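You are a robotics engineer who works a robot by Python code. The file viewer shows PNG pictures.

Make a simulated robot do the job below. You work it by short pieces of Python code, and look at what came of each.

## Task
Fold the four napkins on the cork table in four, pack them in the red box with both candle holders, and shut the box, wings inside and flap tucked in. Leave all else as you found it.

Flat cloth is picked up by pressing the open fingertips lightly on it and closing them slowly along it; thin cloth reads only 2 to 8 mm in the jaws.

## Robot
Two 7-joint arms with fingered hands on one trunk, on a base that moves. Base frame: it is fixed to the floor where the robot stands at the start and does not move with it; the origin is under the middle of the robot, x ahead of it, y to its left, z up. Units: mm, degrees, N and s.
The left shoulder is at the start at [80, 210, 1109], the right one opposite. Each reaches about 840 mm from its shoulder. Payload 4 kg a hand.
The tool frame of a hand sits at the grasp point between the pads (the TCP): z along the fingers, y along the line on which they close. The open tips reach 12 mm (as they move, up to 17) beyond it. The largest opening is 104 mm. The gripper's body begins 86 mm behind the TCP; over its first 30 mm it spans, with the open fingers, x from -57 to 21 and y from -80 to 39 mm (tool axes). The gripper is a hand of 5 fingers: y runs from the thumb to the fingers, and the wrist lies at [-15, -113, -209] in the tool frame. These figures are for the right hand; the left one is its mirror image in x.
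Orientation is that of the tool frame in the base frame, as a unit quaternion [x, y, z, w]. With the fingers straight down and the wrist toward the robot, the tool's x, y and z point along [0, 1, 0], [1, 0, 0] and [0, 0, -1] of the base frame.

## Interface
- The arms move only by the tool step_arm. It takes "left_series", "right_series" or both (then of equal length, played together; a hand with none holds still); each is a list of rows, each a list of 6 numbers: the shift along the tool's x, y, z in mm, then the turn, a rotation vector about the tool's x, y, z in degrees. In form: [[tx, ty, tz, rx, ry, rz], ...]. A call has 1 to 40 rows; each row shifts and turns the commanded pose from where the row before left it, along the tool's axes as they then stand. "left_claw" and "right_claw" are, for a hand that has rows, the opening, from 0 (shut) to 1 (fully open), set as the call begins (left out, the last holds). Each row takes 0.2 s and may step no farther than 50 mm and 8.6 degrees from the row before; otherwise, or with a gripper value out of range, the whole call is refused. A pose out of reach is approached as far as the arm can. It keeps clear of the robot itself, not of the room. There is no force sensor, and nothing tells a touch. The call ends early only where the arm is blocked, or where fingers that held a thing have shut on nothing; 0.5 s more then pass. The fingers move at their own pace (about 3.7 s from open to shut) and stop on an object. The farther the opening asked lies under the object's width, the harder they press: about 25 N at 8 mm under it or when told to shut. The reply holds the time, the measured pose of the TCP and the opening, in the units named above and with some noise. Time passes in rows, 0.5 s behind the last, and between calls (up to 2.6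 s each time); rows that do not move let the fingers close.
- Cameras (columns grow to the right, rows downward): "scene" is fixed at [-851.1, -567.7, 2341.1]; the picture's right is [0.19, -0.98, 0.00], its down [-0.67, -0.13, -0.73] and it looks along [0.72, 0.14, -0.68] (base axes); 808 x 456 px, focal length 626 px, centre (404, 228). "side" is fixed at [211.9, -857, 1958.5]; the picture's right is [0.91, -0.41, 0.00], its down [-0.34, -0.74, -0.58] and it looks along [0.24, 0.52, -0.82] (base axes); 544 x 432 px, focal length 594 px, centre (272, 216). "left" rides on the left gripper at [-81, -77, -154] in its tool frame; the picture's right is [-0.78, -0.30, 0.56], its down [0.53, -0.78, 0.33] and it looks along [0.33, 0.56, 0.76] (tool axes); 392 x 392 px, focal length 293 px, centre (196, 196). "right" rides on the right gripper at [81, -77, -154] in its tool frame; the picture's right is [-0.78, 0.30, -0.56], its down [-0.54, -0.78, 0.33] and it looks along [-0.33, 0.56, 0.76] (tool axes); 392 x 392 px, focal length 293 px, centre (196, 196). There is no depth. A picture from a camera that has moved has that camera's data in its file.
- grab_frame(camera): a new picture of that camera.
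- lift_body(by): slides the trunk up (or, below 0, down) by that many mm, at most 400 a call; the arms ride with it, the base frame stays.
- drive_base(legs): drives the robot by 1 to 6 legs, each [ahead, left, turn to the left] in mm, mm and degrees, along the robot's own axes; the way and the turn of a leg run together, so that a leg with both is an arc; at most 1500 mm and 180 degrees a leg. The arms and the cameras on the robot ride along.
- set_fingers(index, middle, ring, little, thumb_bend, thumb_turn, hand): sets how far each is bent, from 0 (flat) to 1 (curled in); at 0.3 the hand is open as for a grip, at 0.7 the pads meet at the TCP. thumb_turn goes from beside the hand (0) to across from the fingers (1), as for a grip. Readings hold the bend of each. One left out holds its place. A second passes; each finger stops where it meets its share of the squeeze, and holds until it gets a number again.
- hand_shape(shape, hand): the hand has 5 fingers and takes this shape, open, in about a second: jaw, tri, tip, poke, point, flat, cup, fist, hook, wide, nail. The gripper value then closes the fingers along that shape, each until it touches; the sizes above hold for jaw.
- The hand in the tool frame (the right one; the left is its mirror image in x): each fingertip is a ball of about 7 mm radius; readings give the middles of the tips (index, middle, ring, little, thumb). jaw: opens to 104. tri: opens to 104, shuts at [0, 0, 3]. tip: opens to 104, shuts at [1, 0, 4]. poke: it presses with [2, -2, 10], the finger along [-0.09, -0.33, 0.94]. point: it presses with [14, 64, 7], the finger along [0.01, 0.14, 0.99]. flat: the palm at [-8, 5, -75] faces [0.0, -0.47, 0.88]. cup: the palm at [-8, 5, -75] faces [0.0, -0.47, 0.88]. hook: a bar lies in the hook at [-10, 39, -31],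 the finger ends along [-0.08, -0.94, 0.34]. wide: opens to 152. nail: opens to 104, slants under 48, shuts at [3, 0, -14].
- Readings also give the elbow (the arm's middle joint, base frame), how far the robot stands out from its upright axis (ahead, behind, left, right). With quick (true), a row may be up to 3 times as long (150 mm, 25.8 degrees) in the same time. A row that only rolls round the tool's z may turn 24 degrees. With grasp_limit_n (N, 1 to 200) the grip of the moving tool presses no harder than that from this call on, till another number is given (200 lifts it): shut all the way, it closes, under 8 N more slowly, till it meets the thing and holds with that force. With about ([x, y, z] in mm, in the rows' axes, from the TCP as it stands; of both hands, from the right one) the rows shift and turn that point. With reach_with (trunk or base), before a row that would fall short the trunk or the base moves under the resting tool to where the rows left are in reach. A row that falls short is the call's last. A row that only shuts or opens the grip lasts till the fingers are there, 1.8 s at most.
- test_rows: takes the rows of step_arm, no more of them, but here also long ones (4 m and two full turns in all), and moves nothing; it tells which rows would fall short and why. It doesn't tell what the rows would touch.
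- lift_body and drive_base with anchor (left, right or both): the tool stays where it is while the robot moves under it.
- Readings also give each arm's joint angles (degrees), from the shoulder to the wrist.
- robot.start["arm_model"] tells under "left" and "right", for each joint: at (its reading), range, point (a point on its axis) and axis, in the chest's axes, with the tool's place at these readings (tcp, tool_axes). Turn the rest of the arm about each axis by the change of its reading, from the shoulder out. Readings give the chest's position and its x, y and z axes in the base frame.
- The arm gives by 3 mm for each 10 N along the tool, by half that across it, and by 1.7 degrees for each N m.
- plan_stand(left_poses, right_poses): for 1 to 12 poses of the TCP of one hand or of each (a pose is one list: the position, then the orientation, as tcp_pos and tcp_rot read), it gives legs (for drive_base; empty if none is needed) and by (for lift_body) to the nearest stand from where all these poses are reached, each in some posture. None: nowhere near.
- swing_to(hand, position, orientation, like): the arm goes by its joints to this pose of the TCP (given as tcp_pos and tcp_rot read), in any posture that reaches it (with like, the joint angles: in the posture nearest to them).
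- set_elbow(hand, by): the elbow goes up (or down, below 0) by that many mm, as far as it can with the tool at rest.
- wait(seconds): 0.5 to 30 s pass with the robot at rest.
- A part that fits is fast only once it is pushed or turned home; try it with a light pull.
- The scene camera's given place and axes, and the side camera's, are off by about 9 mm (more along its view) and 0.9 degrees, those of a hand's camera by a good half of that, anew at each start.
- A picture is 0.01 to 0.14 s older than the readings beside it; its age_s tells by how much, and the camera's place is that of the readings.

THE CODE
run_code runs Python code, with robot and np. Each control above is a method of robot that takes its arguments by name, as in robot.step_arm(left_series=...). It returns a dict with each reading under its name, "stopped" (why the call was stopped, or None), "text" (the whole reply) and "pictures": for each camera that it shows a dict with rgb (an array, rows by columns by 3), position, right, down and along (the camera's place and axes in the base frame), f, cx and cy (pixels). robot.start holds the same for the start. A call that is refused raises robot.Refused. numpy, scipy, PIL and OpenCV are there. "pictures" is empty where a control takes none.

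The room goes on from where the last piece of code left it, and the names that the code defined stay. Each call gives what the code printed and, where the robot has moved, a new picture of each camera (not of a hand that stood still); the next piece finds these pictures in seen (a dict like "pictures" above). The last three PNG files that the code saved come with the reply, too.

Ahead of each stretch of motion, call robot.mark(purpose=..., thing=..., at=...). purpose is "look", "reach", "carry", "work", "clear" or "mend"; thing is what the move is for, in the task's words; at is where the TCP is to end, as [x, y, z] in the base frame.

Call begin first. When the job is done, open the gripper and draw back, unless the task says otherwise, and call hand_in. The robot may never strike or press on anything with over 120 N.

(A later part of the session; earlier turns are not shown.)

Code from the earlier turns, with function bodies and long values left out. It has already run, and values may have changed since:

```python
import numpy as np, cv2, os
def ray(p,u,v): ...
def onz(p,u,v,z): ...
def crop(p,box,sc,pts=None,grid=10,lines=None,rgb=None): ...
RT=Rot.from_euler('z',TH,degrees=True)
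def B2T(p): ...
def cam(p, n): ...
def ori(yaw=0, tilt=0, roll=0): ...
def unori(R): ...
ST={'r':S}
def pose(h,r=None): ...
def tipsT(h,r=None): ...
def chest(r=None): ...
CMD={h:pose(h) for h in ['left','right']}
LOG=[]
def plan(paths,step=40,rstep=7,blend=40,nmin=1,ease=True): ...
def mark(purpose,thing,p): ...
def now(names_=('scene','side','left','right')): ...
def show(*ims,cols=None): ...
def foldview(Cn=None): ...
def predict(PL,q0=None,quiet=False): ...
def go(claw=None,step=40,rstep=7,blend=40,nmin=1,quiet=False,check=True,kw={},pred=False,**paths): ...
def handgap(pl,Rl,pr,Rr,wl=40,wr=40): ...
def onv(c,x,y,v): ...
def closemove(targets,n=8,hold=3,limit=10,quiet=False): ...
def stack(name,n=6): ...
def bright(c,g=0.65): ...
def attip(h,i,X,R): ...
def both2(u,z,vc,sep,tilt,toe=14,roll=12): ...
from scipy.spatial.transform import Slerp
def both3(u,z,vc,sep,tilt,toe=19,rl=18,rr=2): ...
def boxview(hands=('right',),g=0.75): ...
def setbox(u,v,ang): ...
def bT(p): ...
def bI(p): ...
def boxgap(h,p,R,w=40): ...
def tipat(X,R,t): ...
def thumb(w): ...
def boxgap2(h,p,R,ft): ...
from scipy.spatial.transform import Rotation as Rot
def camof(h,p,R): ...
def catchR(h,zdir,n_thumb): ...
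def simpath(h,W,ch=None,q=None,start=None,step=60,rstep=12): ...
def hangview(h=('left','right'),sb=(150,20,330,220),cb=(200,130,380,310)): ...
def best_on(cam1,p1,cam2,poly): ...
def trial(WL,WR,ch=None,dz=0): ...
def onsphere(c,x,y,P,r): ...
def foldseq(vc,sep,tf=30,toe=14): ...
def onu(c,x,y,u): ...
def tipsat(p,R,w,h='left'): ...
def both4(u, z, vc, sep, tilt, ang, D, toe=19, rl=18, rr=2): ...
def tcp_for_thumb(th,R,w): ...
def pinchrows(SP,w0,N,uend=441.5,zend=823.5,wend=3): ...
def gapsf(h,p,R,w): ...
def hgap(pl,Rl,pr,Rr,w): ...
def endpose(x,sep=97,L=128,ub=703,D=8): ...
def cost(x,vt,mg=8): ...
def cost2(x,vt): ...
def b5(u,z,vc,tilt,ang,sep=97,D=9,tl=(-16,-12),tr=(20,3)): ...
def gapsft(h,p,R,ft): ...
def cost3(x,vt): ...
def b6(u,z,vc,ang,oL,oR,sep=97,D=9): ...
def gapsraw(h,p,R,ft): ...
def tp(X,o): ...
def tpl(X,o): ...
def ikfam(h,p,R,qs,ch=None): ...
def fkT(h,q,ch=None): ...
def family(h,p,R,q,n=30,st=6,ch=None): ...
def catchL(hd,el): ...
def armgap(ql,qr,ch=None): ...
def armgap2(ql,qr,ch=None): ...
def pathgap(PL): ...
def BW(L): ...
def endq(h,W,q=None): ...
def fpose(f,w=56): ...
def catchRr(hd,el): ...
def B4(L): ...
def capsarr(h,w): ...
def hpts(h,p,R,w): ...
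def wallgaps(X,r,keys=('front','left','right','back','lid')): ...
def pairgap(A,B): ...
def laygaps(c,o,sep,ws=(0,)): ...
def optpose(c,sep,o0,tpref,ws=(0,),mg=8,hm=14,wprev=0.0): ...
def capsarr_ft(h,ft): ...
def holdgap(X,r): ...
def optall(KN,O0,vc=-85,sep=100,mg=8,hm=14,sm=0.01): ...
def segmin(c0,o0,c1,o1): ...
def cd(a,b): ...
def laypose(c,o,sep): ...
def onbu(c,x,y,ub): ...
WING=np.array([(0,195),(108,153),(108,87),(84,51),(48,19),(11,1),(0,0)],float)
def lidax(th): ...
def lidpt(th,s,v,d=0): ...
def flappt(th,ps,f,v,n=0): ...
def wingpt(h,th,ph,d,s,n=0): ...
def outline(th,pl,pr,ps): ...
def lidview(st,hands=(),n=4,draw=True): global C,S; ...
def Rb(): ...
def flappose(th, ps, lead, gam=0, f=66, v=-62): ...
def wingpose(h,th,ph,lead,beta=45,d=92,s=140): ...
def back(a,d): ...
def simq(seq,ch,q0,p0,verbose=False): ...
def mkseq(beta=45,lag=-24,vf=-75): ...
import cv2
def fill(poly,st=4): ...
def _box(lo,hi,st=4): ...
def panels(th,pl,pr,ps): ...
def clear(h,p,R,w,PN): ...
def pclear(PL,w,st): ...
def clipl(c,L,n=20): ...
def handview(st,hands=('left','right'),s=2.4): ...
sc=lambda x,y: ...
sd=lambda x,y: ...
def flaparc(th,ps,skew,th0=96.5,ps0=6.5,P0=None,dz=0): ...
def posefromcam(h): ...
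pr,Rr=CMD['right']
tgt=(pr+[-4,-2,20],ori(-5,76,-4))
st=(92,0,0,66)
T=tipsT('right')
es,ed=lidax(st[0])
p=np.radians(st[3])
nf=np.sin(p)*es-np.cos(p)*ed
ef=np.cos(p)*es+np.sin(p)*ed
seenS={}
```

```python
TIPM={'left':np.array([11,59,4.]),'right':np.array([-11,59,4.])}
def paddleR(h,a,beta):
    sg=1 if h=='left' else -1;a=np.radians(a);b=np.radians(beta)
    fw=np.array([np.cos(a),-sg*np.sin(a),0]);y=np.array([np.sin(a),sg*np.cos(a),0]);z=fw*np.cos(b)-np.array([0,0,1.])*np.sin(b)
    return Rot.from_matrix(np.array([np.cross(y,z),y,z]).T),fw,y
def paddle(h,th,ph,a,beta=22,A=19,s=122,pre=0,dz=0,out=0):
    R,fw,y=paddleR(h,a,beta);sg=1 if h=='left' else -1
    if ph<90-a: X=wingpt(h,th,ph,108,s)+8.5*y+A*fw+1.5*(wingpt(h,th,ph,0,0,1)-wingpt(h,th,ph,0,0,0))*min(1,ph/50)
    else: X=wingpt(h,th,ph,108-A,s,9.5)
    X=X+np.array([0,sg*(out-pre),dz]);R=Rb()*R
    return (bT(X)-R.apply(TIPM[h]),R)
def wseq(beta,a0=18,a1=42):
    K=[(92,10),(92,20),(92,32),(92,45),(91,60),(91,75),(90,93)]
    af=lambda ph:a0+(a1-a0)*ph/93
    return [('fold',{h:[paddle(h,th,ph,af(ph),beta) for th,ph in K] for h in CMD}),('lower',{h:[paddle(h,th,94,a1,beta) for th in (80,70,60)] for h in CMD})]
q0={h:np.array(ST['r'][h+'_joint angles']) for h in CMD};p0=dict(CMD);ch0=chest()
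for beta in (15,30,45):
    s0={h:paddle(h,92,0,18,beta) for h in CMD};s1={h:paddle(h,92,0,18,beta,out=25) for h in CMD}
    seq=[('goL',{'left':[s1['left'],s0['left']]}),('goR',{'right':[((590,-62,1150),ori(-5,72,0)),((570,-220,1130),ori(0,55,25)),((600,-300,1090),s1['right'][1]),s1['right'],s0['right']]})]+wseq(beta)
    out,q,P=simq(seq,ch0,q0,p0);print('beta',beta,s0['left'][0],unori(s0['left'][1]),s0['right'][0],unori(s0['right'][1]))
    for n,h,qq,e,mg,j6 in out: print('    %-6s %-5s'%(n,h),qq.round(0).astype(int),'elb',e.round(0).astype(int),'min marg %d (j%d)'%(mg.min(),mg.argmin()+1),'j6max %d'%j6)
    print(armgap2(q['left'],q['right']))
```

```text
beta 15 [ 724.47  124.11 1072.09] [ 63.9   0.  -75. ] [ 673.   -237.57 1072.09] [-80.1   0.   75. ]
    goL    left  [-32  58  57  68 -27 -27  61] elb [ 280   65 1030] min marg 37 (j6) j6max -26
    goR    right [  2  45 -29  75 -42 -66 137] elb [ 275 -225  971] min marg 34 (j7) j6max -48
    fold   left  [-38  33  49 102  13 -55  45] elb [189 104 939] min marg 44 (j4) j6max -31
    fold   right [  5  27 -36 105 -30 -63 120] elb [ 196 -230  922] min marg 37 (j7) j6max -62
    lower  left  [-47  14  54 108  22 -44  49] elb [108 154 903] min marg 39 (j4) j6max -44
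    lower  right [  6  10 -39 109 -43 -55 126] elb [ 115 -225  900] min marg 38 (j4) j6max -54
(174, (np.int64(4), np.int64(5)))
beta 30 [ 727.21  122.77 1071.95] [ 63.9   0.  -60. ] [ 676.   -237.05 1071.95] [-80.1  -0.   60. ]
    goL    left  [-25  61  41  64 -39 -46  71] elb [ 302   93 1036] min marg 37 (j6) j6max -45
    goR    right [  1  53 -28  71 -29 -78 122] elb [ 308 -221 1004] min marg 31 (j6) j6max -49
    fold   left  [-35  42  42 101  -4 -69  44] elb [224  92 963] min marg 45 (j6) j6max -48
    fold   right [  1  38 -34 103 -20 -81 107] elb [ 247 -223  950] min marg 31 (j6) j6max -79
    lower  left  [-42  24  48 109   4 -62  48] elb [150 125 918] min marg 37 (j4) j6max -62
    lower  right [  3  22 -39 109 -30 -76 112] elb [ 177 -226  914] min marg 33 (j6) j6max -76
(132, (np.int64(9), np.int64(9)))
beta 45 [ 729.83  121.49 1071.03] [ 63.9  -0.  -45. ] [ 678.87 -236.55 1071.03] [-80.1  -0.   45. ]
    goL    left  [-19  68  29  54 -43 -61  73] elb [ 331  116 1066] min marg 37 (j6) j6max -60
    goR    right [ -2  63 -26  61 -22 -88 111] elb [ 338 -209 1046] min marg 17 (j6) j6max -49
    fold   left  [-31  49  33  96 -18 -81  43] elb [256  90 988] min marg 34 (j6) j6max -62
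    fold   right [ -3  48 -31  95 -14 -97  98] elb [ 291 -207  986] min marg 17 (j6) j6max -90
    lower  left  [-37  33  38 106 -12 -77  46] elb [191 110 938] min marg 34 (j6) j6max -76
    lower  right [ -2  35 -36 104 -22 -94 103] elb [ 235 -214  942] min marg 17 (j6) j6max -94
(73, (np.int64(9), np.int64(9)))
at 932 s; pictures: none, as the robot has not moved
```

```python
BETA=24;A0=20
s1={h:paddle(h,92,0,A0,BETA,out=10) for h in CMD};s2={h:paddle(h,92,0,A0,BETA,out=24) for h in CMD}
paths=dict(right=[((598,-56,1156),ori(-6,70,0)),((565,-190,1130),Rot.from_rotvec([0,0,0])*Slerp([0,1],Rot.concatenate([ori(-6,70,0),s1['right'][1]]))(.55)),back(s2['right'],55),s1['right']],
           left=[((688,192,1114),CMD['left'][1]),((684,182,1104),Slerp([0,1],Rot.concatenate([CMD['left'][1],s1['left'][1]]))(.55)),back(s2['left'],25),s1['left']])
PL=plan(paths,blend=40,step=[20,40,40,22],rstep=7.5)
for st in [(92,0,0,66),(92,0,0,50)]: pclear(PL,dict(left=104,right=104),st)
pclear(PL,dict(left=50,right=70),(92,0,0,60))
pathgap(PL);predict(PL)
```

```text
right {'lid': (8, 17), 'flap': (7, 5), 'wL': (144, 0), 'wR': (-2, 17), 'box': (123, 17), 'shelf': (135, 1), 'table': (211, 17)} 18
left {'lid': (8, 17), 'flap': (61, 17), 'wL': (-2, 17), 'wR': (254, 17), 'box': (123, 17), 'shelf': (102, 0), 'table': (211, 17)} 18
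right {'lid': (8, 17), 'flap': (-9, 0), 'wL': (144, 0), 'wR': (-2, 17), 'box': (123, 17), 'shelf': (135, 1), 'table': (211, 17)} 18
left {'lid': (8, 17), 'flap': (61, 17), 'wL': (-2, 17), 'wR': (254, 17), 'box': (123, 17), 'shelf': (102, 0), 'table': (211, 17)} 18
right {'lid': (16, 17), 'flap': (-8, 0), 'wL': (141, 0), 'wR': (-9, 17), 'box': (124, 17), 'shelf': (151, 1), 'table': (211, 17)} 18
left {'lid': (23, 17), 'flap': (66, 17), 'wL': (-9, 16), 'wR': (279, 17), 'box': (125, 17), 'shelf': (102, 0), 'table': (211, 17)} 18
[96, 82, 77, 77, 79, 84, 92, 101, 112, 124, 138, 154, 167, 171, 173, 170, 167, 166] worst pair (0, 9)
 pred right q [  2  47 -24  77 -33 -70 123] elb [ 231. -292.  980.] counter gap 1103 table/box gap 140 margins [102  74  89  48  99  38  49] max j6 -58 min j2 38
 pred left q [-26  59  47  67 -29 -39  63] elb [ 241.   20. 1030.] counter gap 698 table/box gap 131 margins [ 81  48 100  48 135  36 109] max j6 -39 min j2 57
at 932 s; pictures: none, as the robot has not moved
```

```python
p_=robot.start['pictures']['right'];c0=cam(p_,'right')
pS=B2T(robot.start['right_tcp_pos']);RS=RT.inv()*Rot.from_quat(robot.start['right_tcp_rot'])
pts=[pS+RS.apply(t) for t in robot.start['right_fingertips']]
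cR=now(['right'])['right']
show(crop(c0,(160,110,330,260),5.5,pts=pts,grid=10),crop(cR,(160,110,330,260),5.5,pts=tipsT('right'),grid=10))
```

```text
at 932 s; pictures: v374.png
```

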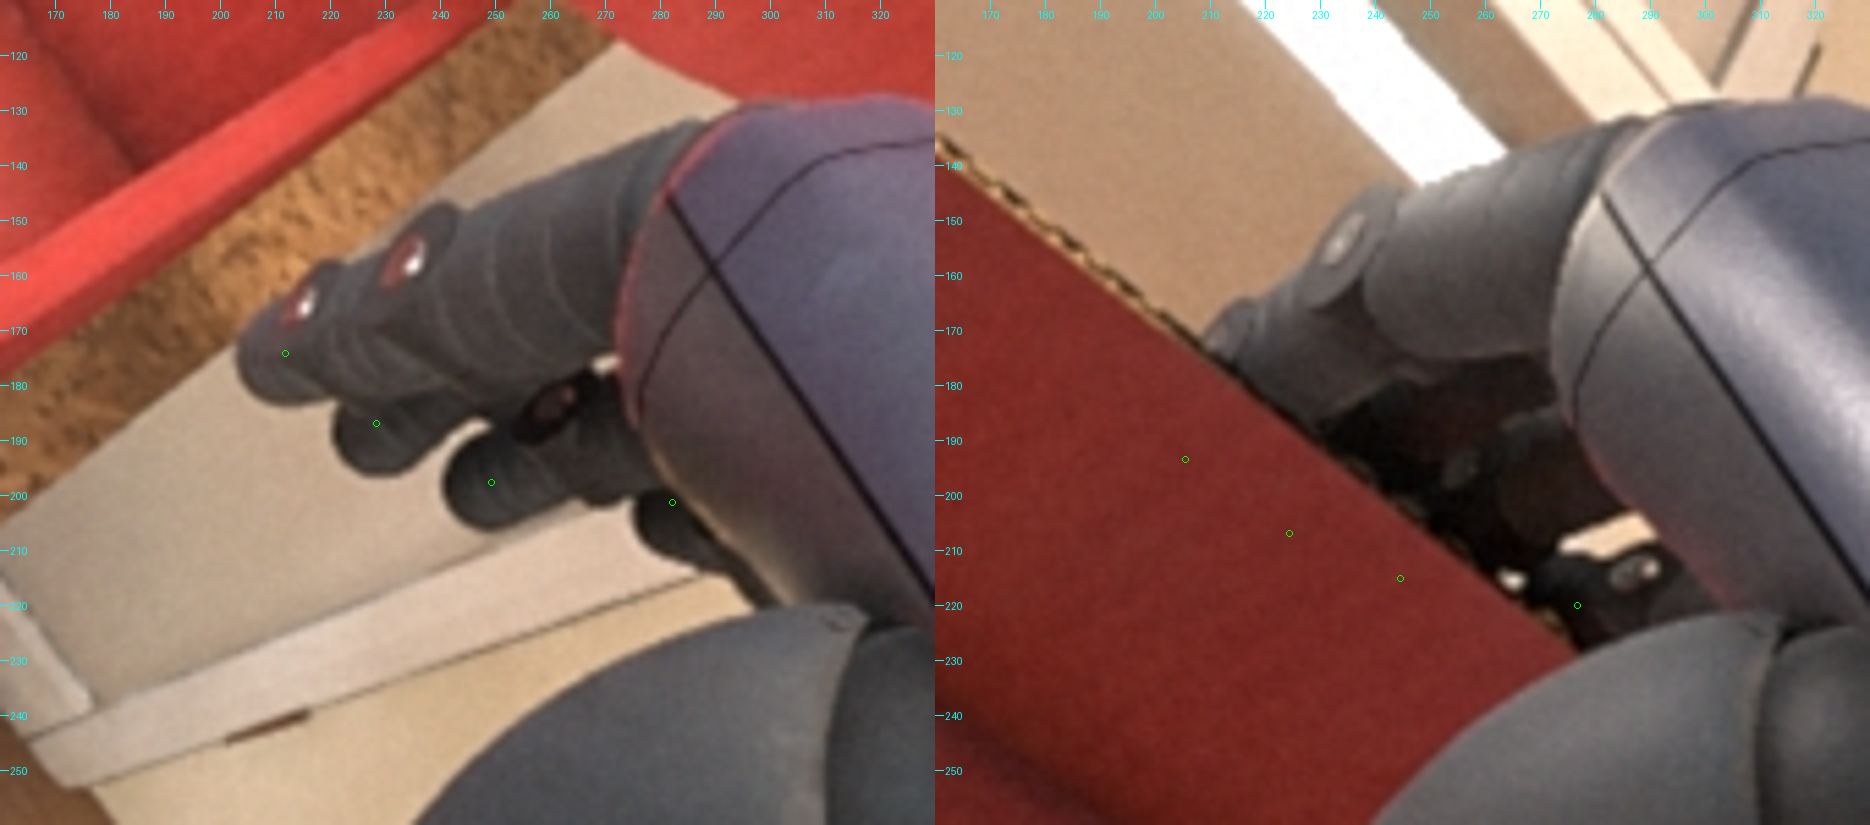

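```python
def ontoolx(c,px,py,xv,p,R):
    o,d=ray(c,px,py);o=R.inv().apply(o-p);d=R.inv().apply(d);return o+d*(xv-o[0])/d[0]
for n,(x,y),xs in [('PIP',(403,262),(14,16,18,20)),('DIP',(298,305),(12,14,16,18))]:
    print(n,[ontoolx(c0,160+x/5.5,110+y/5.5,xv,pS,RS).round(1) for xv in xs])
for n,(x,y),xs in [('PIP70',(1345-935,238),(14,16,18,20)),('DIP70',(1222-935,345),(12,14,16,18))]:
    print(n,[ontoolx(cR,160+x/5.5,110+y/5.5,xv,*pose('right')).round(1) for xv in xs])
print(robot.start['right_fingertips'][0],ST['r']['right_fingertips'][0])
S=stack('side',6)
pr,Rr=pose('right')
cand=[pr+Rr.apply(q) for q in ([-44,45,-13],[-47,20,-76])]
show(crop(S,(255,135,345,215),14,pts=list(tipsT('right'))+cand,grid=10),crop(S,(290,35,370,115),14,pts=list(tipsT('left')),grid=10))
```

```text
PIP [array([ 14. ,  46.4, -33.3]), array([ 16. ,  42.6, -36.9]), array([ 18. ,  38.9, -40.4]), array([ 20. ,  35.2, -43.9])]
DIP [array([12. , 55.4, -8.7]), array([ 14. ,  51.5, -12.9]), array([ 16. ,  47.6, -17. ]), array([ 18. ,  43.7, -21.2])]
PIP70 [array([ 14. ,  51.8, -31.2]), array([ 16. ,  47.9, -34.7]), array([ 18. ,  44.1, -38.2]), array([ 20. ,  40.3, -41.8])]
DIP70 [array([12. , 50.2, -7.5]), array([ 14. ,  46.5, -11.7]), array([ 16. ,  42.9, -15.8]), array([ 18. ,  39.2, -20. ])]
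[5.8, 58.1, 2.9] [5.7, 42.2, 4.4]
scaled 0.836
at 932 s; pictures: v375.png
```

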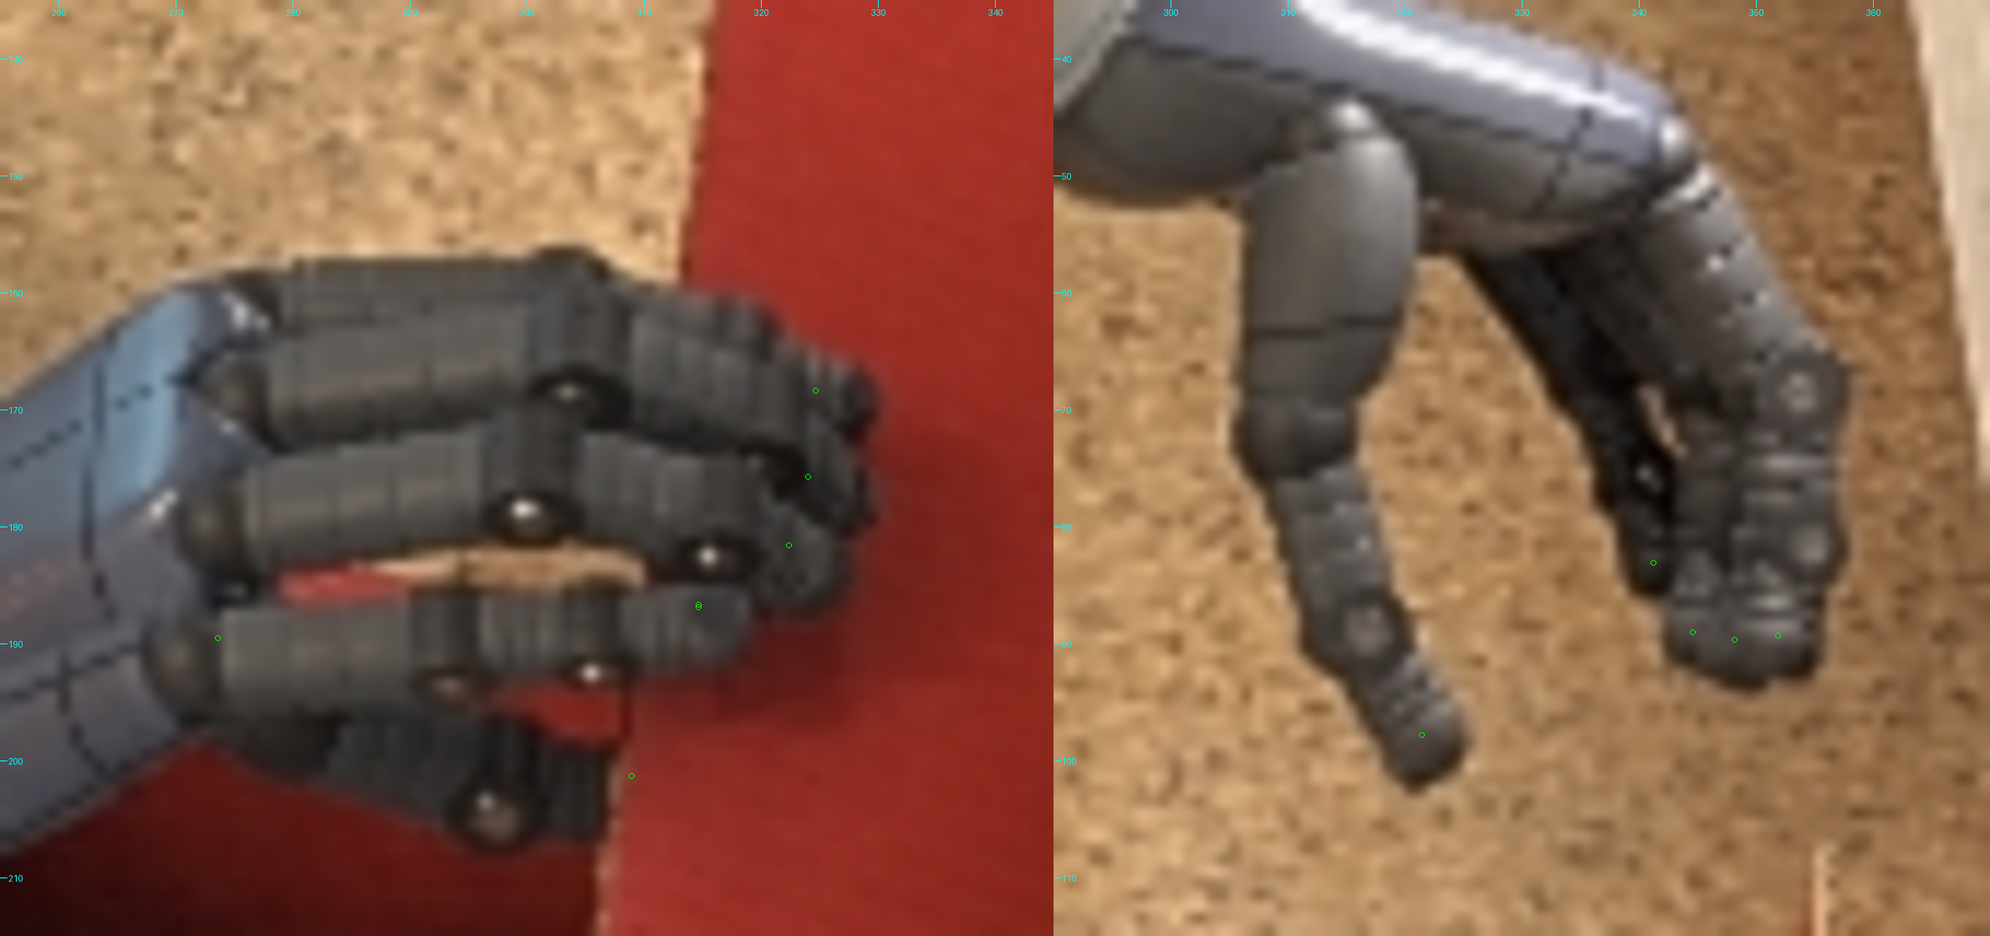

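```python
def fing70(h):
    m=np.array([1 if h=='right' else -1,1,1]);X=[];r=[]
    for ch,rs in [([(9,28,-76),(7.5,46,-36),(6.5,46,-12),(5.7,42.2,4.4)],(9.5,9,8,7)),([(-10,30,-78),(-10.5,49,-37),(-11,47,-12),(-11,41.6,3.8)],(9.5,9,8,7)),
                  ([(-29,26,-78),(-28,45,-40),(-27,46,-16),(-26.7,43.3,.5)],(9.5,9,8,7)),([(-47,18,-80),(-46,33,-46),(-45,40,-28),(-43.9,45.4,-13.1)],(9,8,7.5,6.5))]:
        ch=np.array(ch,float)*m
        for i in range(3):
            for t in np.linspace(0,1,12): X.append(ch[i]+(ch[i+1]-ch[i])*t);r.append(rs[i]+(rs[i+1]-rs[i])*t)
    return np.array(X),np.array(r)
F70={h:fing70(h) for h in CMD}
def wingdist(h,th,ph,p,R):
    X,r=F70[h];X=bI(X@R.as_matrix().T+p)-wingpt(h,th,ph,0,0)
    o=wingpt(h,th,ph,0,0);ew=wingpt(h,th,ph,1,0)-o;es=wingpt(h,th,ph,0,1)-o;n=wingpt(h,th,ph,0,0,1)-o
    d,s,nn=X@ew,X@es,X@n;out=np.array([max(0,-cv2.pointPolygonTest(WING.astype(np.float32),(float(a),float(b)),True)) for a,b in zip(d,s)])
    g=np.sqrt(out**2+np.maximum(0,np.abs(nn)-1.5)**2)-r;k=g.argmin();return g[k],k//36,(k%36)/12,d[k],s[k]
def paddle(h,th,ph,a,beta=24,s=122,pre=0,dz=0,out=0,dd=0):
    R,fw,y=paddleR(h,a,beta);sg=1 if h=='left' else -1
    C_=np.array([11*sg,38.8,-18.]);T_=np.array([11*sg,41.6,3.8]);nw=wingpt(h,th,ph,0,0,1)-wingpt(h,th,ph,0,0,0)
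    p=wingpt(h,th,ph,108,s,1.5)-R.apply(C_)
    if (p+R.apply(T_)-wingpt(h,th,ph,0,0))@nw<8.5 or ph>70:
        p=wingpt(h,th,ph,88+dd,s-9,8.5)-R.apply(T_)
    RR=Rb()*R;P=bT(p);ev=Rb().apply([0,sg,0.])
    for i in range(6):   # settle sideways until just touching
        g=wingdist(h,th,ph,P+ev*3,RR)[0];g2=wingdist(h,th,ph,P+ev*4,RR)[0]
        P=P+ev*np.clip(3-g/max(.3,g2-g),-3,3)*(1 if i==0 else .0)
    return (P+ev*(out-pre)+[0,0,dz],RR)
af=lambda ph:20+20*min(ph,93)/93
for th,ph in [(92,0),(92,10),(92,20),(92,32),(92,45),(92,52),(91,60),(91,75),(90,93),(75,94),(60,94)]:
    a_=paddle('left',th,ph,af(ph));PN=panels(th,ph,ph,58)
    print(th,ph,bI(a_[0]).round(1),np.round(wingdist('left',th,ph,*a_),1),{k:round(v) for k,v in clear('left',*a_,70,PN).items() if k in('lid','flap','box')})
```

```text
92 0 [ 715.1  132.1 1063.1] [  0.    0.    1.4 116.2 141.5] {'lid': 16, 'flap': 62, 'box': 115}
92 10 [ 694.7  130.5 1063.8] [  0.    0.    1.4 115.5 141.5] {'lid': 25, 'flap': 75, 'box': 115}
92 20 [ 674.8  125.8 1064.4] [  0.    0.    1.4 114.5 141.5] {'lid': 41, 'flap': 83, 'box': 116}
92 32 [ 652.4  116.2 1065.1] [  0.    0.    1.4 112.9 141.5] {'lid': 62, 'flap': 94, 'box': 116}
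92 45 [ 631.   101.2 1065.8] [ -0.    0.    1.4 110.9 141.5] {'lid': 75, 'flap': 103, 'box': 112}
92 52 [ 622.2   90.8 1065.3] [ -0.1   0.    1.3 110.2 141.6] {'lid': 72, 'flap': 100, 'box': 106}
91 60 [ 611.3   81.9 1064.3] [  0.    1.    2.9  88.  113. ] {'lid': 71, 'flap': 99, 'box': 101}
91 75 [ 598.5   65.  1064.5] [  0.    0.    2.9  81.8 128.1] {'lid': 72, 'flap': 97, 'box': 93}
90 93 [ 588.7   40.4 1063.1] [ -1.6   0.    2.9  82.1 128. ] {'lid': 72, 'flap': 95, 'box': 85}
75 94 [ 562.4   38.8 1036.4] [ -1.9   0.    2.9  78.4 125.9] {'lid': 69, 'flap': 83, 'box': 58}
60 94 [ 544.    38.8 1003.8] [ -2.1   0.    2.9  75.4 123. ] {'lid': 66, 'flap': 68, 'box': 27}
at 932 s; pictures: none, as the robot has not moved
```

```python
s1={h:paddle(h,92,0,20,out=8) for h in CMD};s2={h:paddle(h,92,0,20,out=24) for h in CMD}
SL=lambda a,b,t:Slerp([0,1],Rot.concatenate([a,b]))(t)
paths=dict(right=[((606,-56,1166),ori(-6,70,0)),((565,-190,1135),SL(ori(-6,70,0),s1['right'][1],.55)),back(s2['right'],55),s1['right']],
           left=[((690,194,1114),CMD['left'][1]),((690,186,1102),SL(CMD['left'][1],s1['left'][1],.55)),back(s2['left'],25),s1['left']])
PL=plan(paths,blend=30,step=[14,40,40,22],rstep=7.5)
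for st in [(92,0,0,66),(92,0,0,50)]: pclear(PL,dict(left=70,right=70),st)
for h in CMD: print(h,[round(wingdist(h,92,0,*p)[0]) for p in PL[h]])
pathgap(PL)
mark('reach','box wings',s1['right'][0])
r=go(claw={'left':70/104,'right':70/104},blend=30,step=[14,40,40,22],rstep=7.5,pred=True,**paths)
lidview((92,0,0,55));c=handview((92,0,0,55))
```

```text
right {'lid': (24, 18), 'flap': (-2, 0), 'wL': (139, 0), 'wR': (-6, 18), 'box': (116, 18), 'shelf': (142, 2), 'table': (202, 18)} 19
left {'lid': (23, 18), 'flap': (65, 18), 'wL': (-6, 18), 'wR': (280, 18), 'box': (116, 18), 'shelf': (102, 0), 'table': (202, 18)} 19
right {'lid': (24, 18), 'flap': (-5, 1), 'wL': (139, 0), 'wR': (-6, 18), 'box': (116, 18), 'shelf': (142, 2), 'table': (202, 18)} 19
left {'lid': (23, 18), 'flap': (69, 18), 'wL': (-6, 18), 'wR': (280, 18), 'box': (116, 18), 'shelf': (102, 0), 'table': (202, 18)} 19
left [29, 29, 28, 28, 28, 28, 28, 29, 29, 28, 26, 24, 23, 22, 20, 16, 12, 9, 8]
right [108, 115, 122, 118, 106, 94, 89, 87, 89, 87, 79, 65, 50, 36, 28, 20, 11, 9, 8]
[100, 92, 85, 83, 82, 85, 90, 97, 106, 117, 130, 146, 163, 178, 185, 185, 181, 178, 176] worst pair (0, 5)
 pred right q [  3  46 -24  75 -33 -68 123] elb [ 228. -296.  978.] counter gap 1106 table/box gap 138 margins [101  73  89  47  99  39  49] max j6 -57 min j2 38
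 pred left q [-24  59  48  64 -28 -37  61] elb [ 246.   26. 1032.] counter gap 697 table/box gap 131 margins [ 83  47  99  48 136  36 111] max j6 -37 min j2 58
t=936.5 stopped=None base [-59. -68.] hd -0.1 chest z 1198
  left [ 733.9  143.8 1062.4] [ 62.3  -0.5 -66.1] w 68.5 err [ 0.3  1.2 -0.7] elb [ 244.   22. 1034.] q [-24  60  49  65 -27 -37  59]
  right [ 676.8 -256.9 1063.6] [-77.8   0.2  66. ] w 69.3 err [0.2 1.1 0.5] elb [ 225. -295.  977.] q [  2  46 -23  76 -34 -68 122]
at 936 s; pictures: scene, right, left, side, v376.png, v377.png
```

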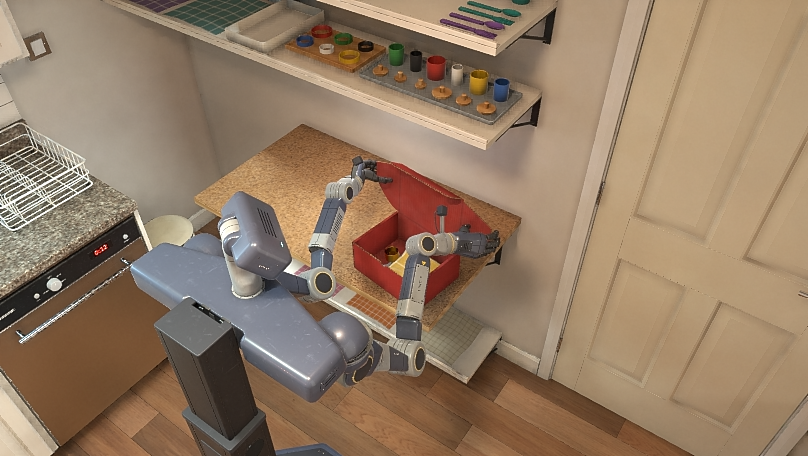

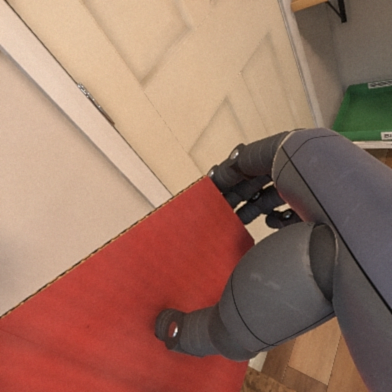

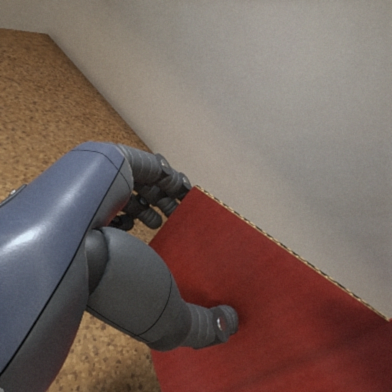

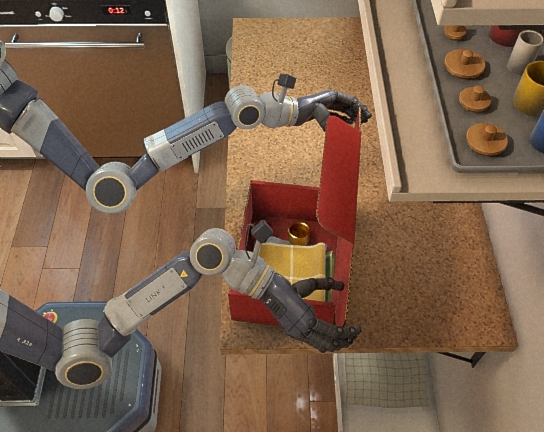

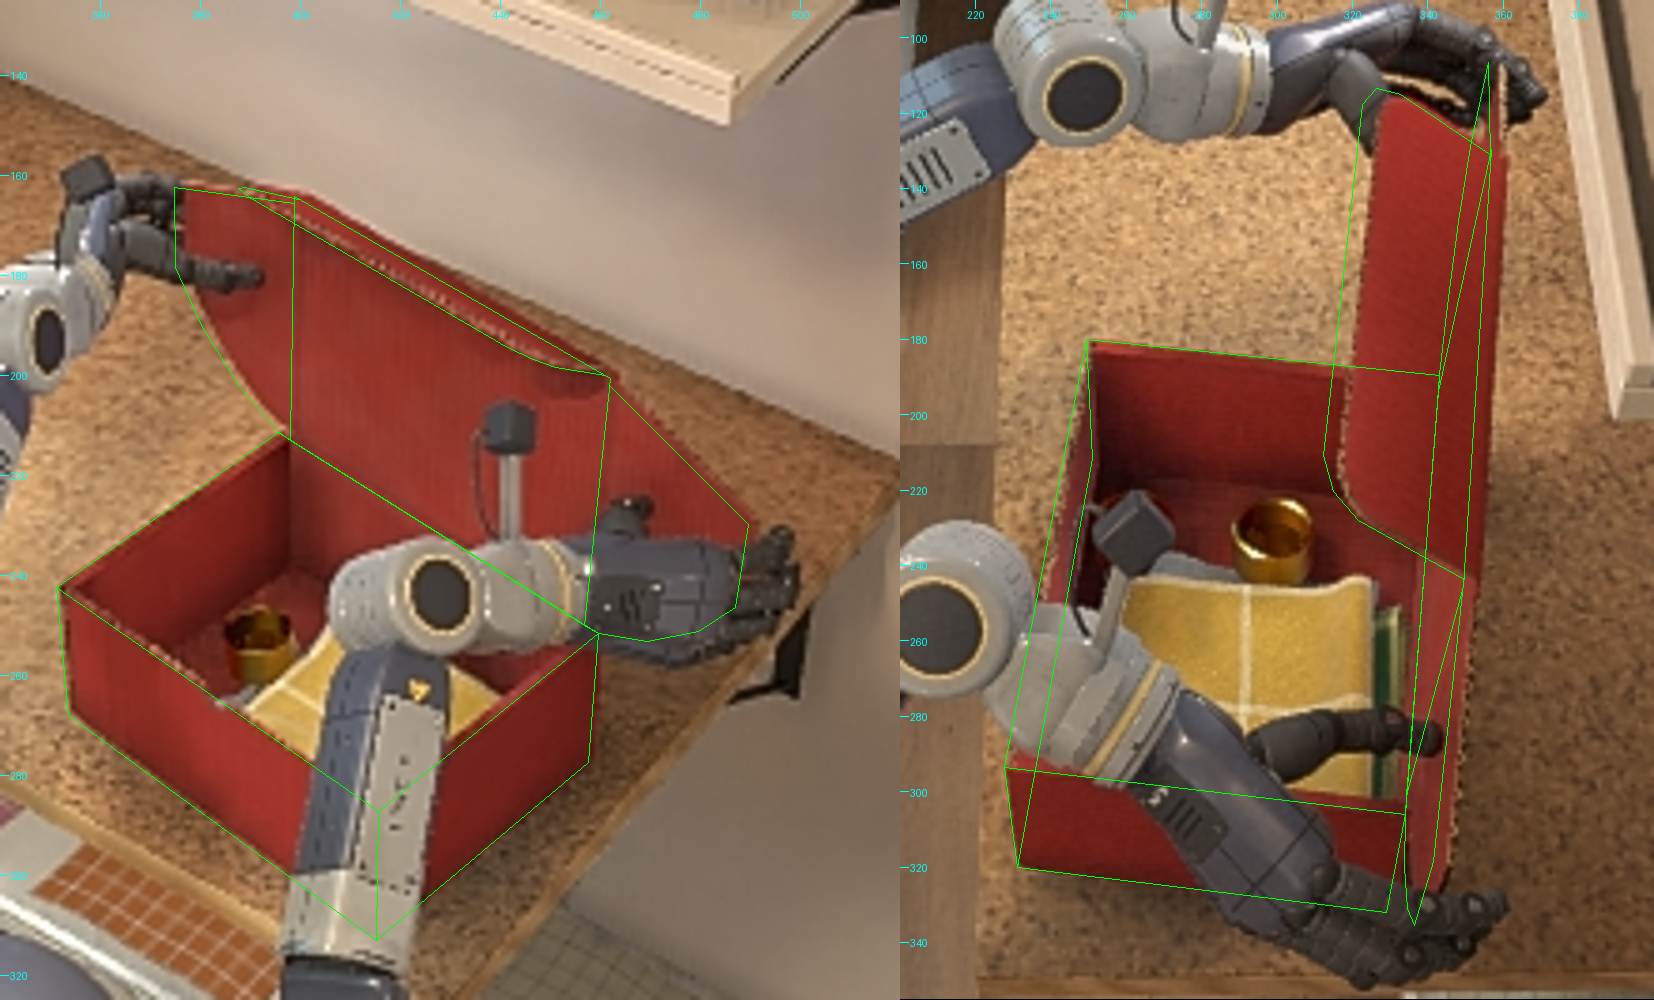

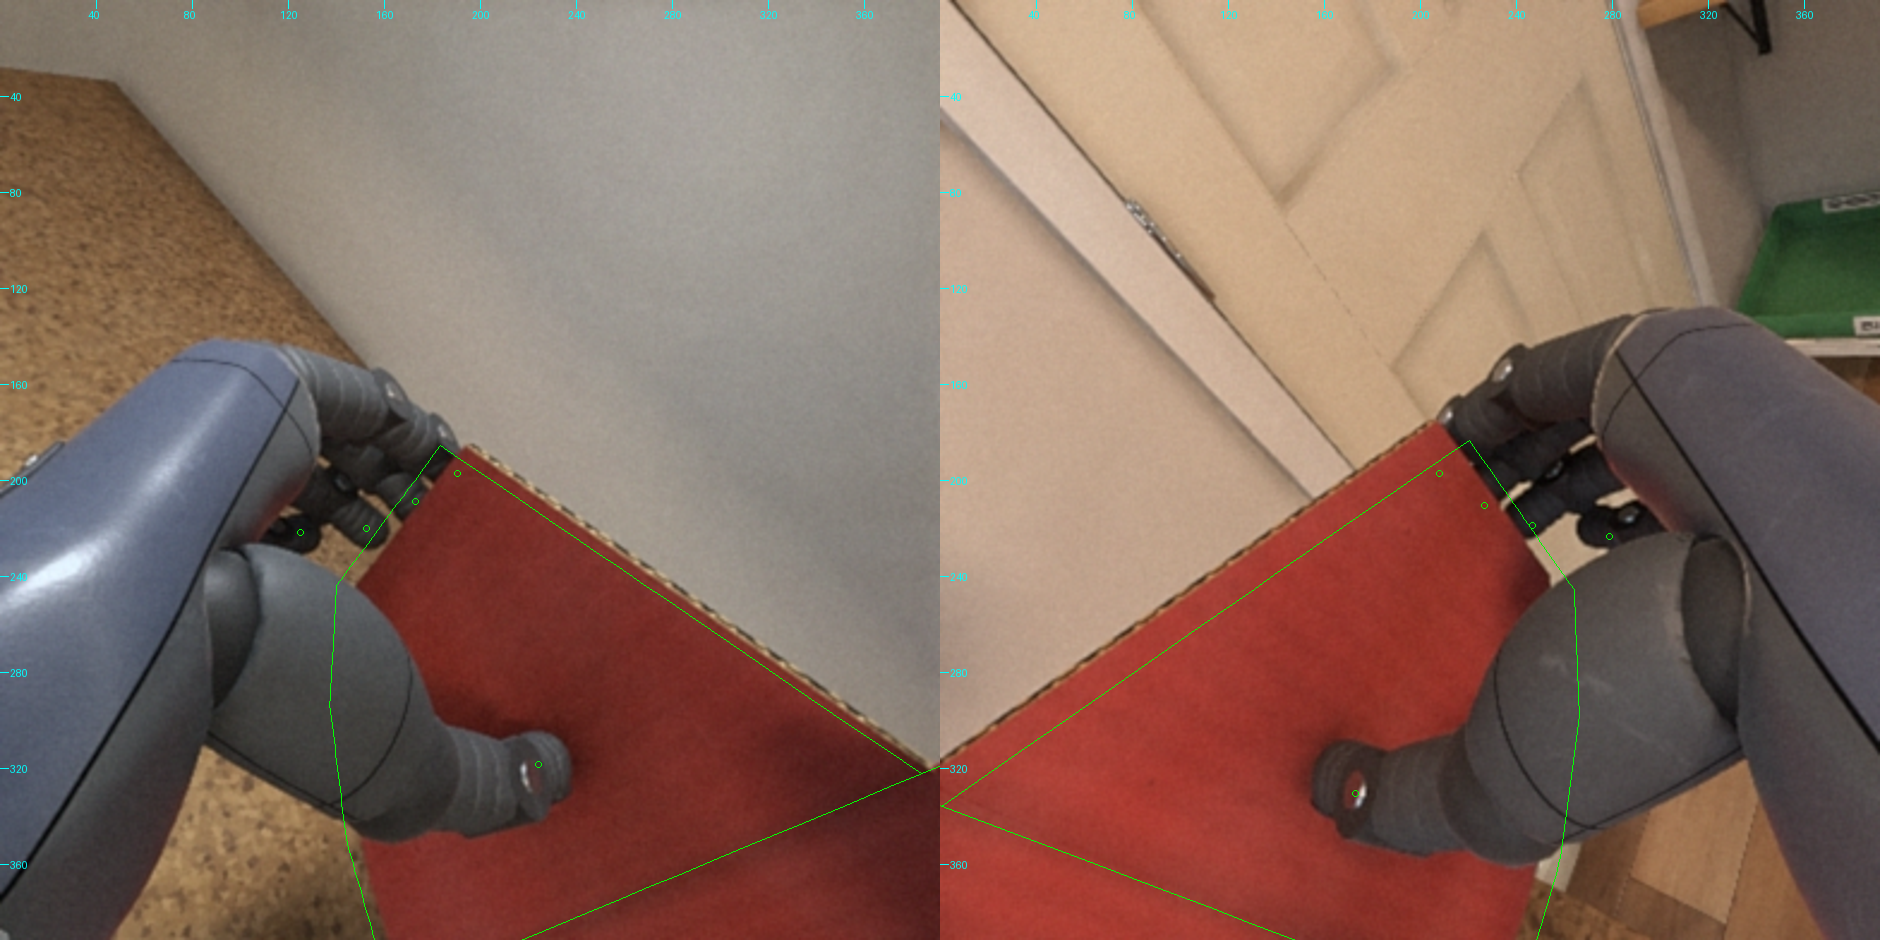

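```python
c={h:stack(h,4) for h in CMD}
show(crop(c['left'],(130,150,230,260),8,grid=10,pts=tipsT('left')),crop(c['right'],(180,140,280,250),8,grid=10,pts=tipsT('right')))
for h,(x,y) in [('left',(195,185.6)),('right',(207.2,175.8))]:
    print(h,[bI(onz(c[h],x,y,z)).round(1) for z in (1089,1091,1093)])
for h in CMD: print(h,bI(tipsT(h)).round(1),wingdist(h,94,0,*pose(h)))
```

```text
left [array([ 719.9,  173.6, 1089. ]), array([ 717.5,  172.5, 1091. ]), array([ 715.1,  171.3, 1093. ])]
right [array([ 724.2, -303.2, 1089. ]), array([ 721.8, -302. , 1091. ]), array([ 719.5, -300.6, 1093. ])]
left [[ 735.6  178.5 1065.9]
 [ 728.7  180.9 1051.1]
 [ 719.7  184.6 1035.4]
 [ 703.3  193.8 1027.7]
 [ 703.6  100.  1061.3]] (np.float64(7.17687685227558), np.int64(2), np.float64(2.75), np.float64(120.8244941940604), np.float64(101.10580242610435))
right [[ 735.7 -300.9 1067.1]
 [ 728.6 -302.9 1052.1]
 [ 720.4 -307.7 1039.1]
 [ 702.9 -316.4 1028.9]
 [ 703.2 -222.4 1062.5]] (np.float64(5.178301215856847), np.int64(2), np.float64(2.6666666666666665), np.float64(119.36019699180804), np.float64(103.01595218696409))
at 936 s; pictures: v378.png
```

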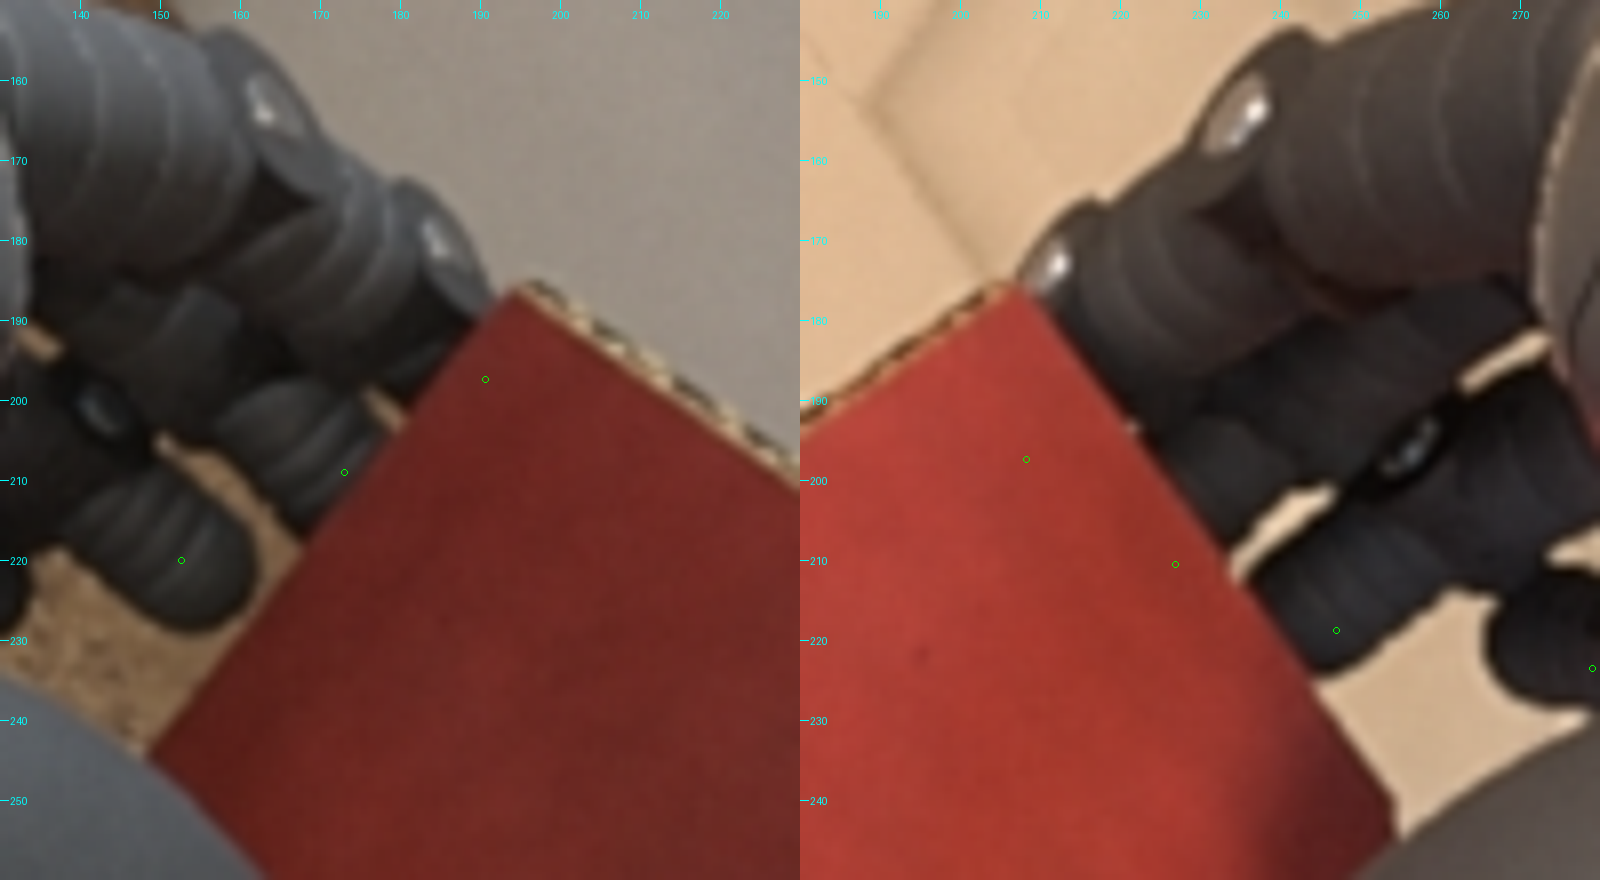

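```python
cB=bT([499.5,-63.7,0]);setbox(cB[0],cB[1],-8.1)
def paddle(h,th,ph,a,beta=24,s=122,pre=0,dz=0,out=0,dd=0,cz=-14.):
    R,fw,y=paddleR(h,a,beta);sg=1 if h=='left' else -1
    C_=np.array([11*sg,38.8,cz]);T_=np.array([5.7*-sg,42.2,4.4]);nw=wingpt(h,th,ph,0,0,1)-wingpt(h,th,ph,0,0,0)
    p=wingpt(h,th,ph,108,s,1.5)-R.apply(C_)
    if (p+R.apply(T_)-wingpt(h,th,ph,0,0))@nw<8.5 or ph>70:
        p=wingpt(h,th,ph,85+dd,s+7,8.5)-R.apply(T_)
    RR=Rb()*R;P=bT(p);ev=Rb().apply([0,sg,0.])
    g=wingdist(h,th,ph,P+ev*5,RR)[0];g2=wingdist(h,th,ph,P+ev*6,RR)[0]
    P=P+ev*np.clip(5-g/max(.3,g2-g),-3,4)
    return (P+ev*(out-pre)+[0,0,dz],RR)
KW=[(94,0,20,.5,0),(93.5,8,21,3,-1),(93,18,23,4.5,-2),(93,34,27,4.5,-2),(92,46,30,4,-2),(92,60,33,3,-2),(91,76,36,2,-2),(90,93,40,1.5,-2)]
for th,ph,a_,pre,dz in KW:
    x=paddle('left',th,ph,a_);print(ph,bI(x[0]).round(1),np.round(wingdist('left',th,ph,*x),1))
print(bI(CMD['left'][0]))
WP=lambda K:{h:[paddle(h,th,ph,a_,pre=pre,dz=dz) for th,ph,a_,pre,dz in K] for h in CMD}
mark('work','box wings',WP(KW[-1:])['right'][0][0])
r=go(step=[5,5,6,8],rstep=4,blend=5,**WP(KW[:4]))
lidview((93,34,34,57));c=handview((93,34,34,57))
```

```text
0 [ 716.   133.2 1064.5] [ -0.1   0.    1.6 116.  141.3]
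8 [ 699.1  132.2 1065.5] [ -0.2   0.    1.6 115.3 141.2]
18 [ 678.2  128.1 1066.4] [ -0.2   0.    1.6 114.4 141.2]
34 [ 648.1  115.5 1067.8] [ -0.3   0.    1.6 112.3 141.3]
46 [ 626.2  101.7 1067.5] [  0.    2.    2.6 108.8 104.2]
60 [ 609.9   83.9 1066.4] [  0.    0.    2.9  85.  129. ]
76 [ 594.9   64.4 1065.5] [  0.    0.    2.9  85.  129. ]
93 [ 585.7   41.8 1064.1] [  0.    0.    2.9  85.  129. ]
[ 715.14  141.77 1063.1 ]
t=940.0 stopped=None base [-59. -68.] hd -0.1 chest z 1198
  left [ 663.1  123.7 1064.8] [ 55.8  -0.7 -66. ] w 68.7 err [ 0.3  2.1 -1. ] elb [203.  17. 992.] q [-30  49  48  85 -12 -50  50]
  right [ 614.6 -221.  1065.2] [-71.5  -0.5  65.8] w 69.5 err [ 0.5  0.4 -0.6] elb [ 189. -298.  948.] q [  3  37 -26  93 -30 -72 116]
at 940 s; pictures: scene, right, left, side, v379.png, v380.png
```

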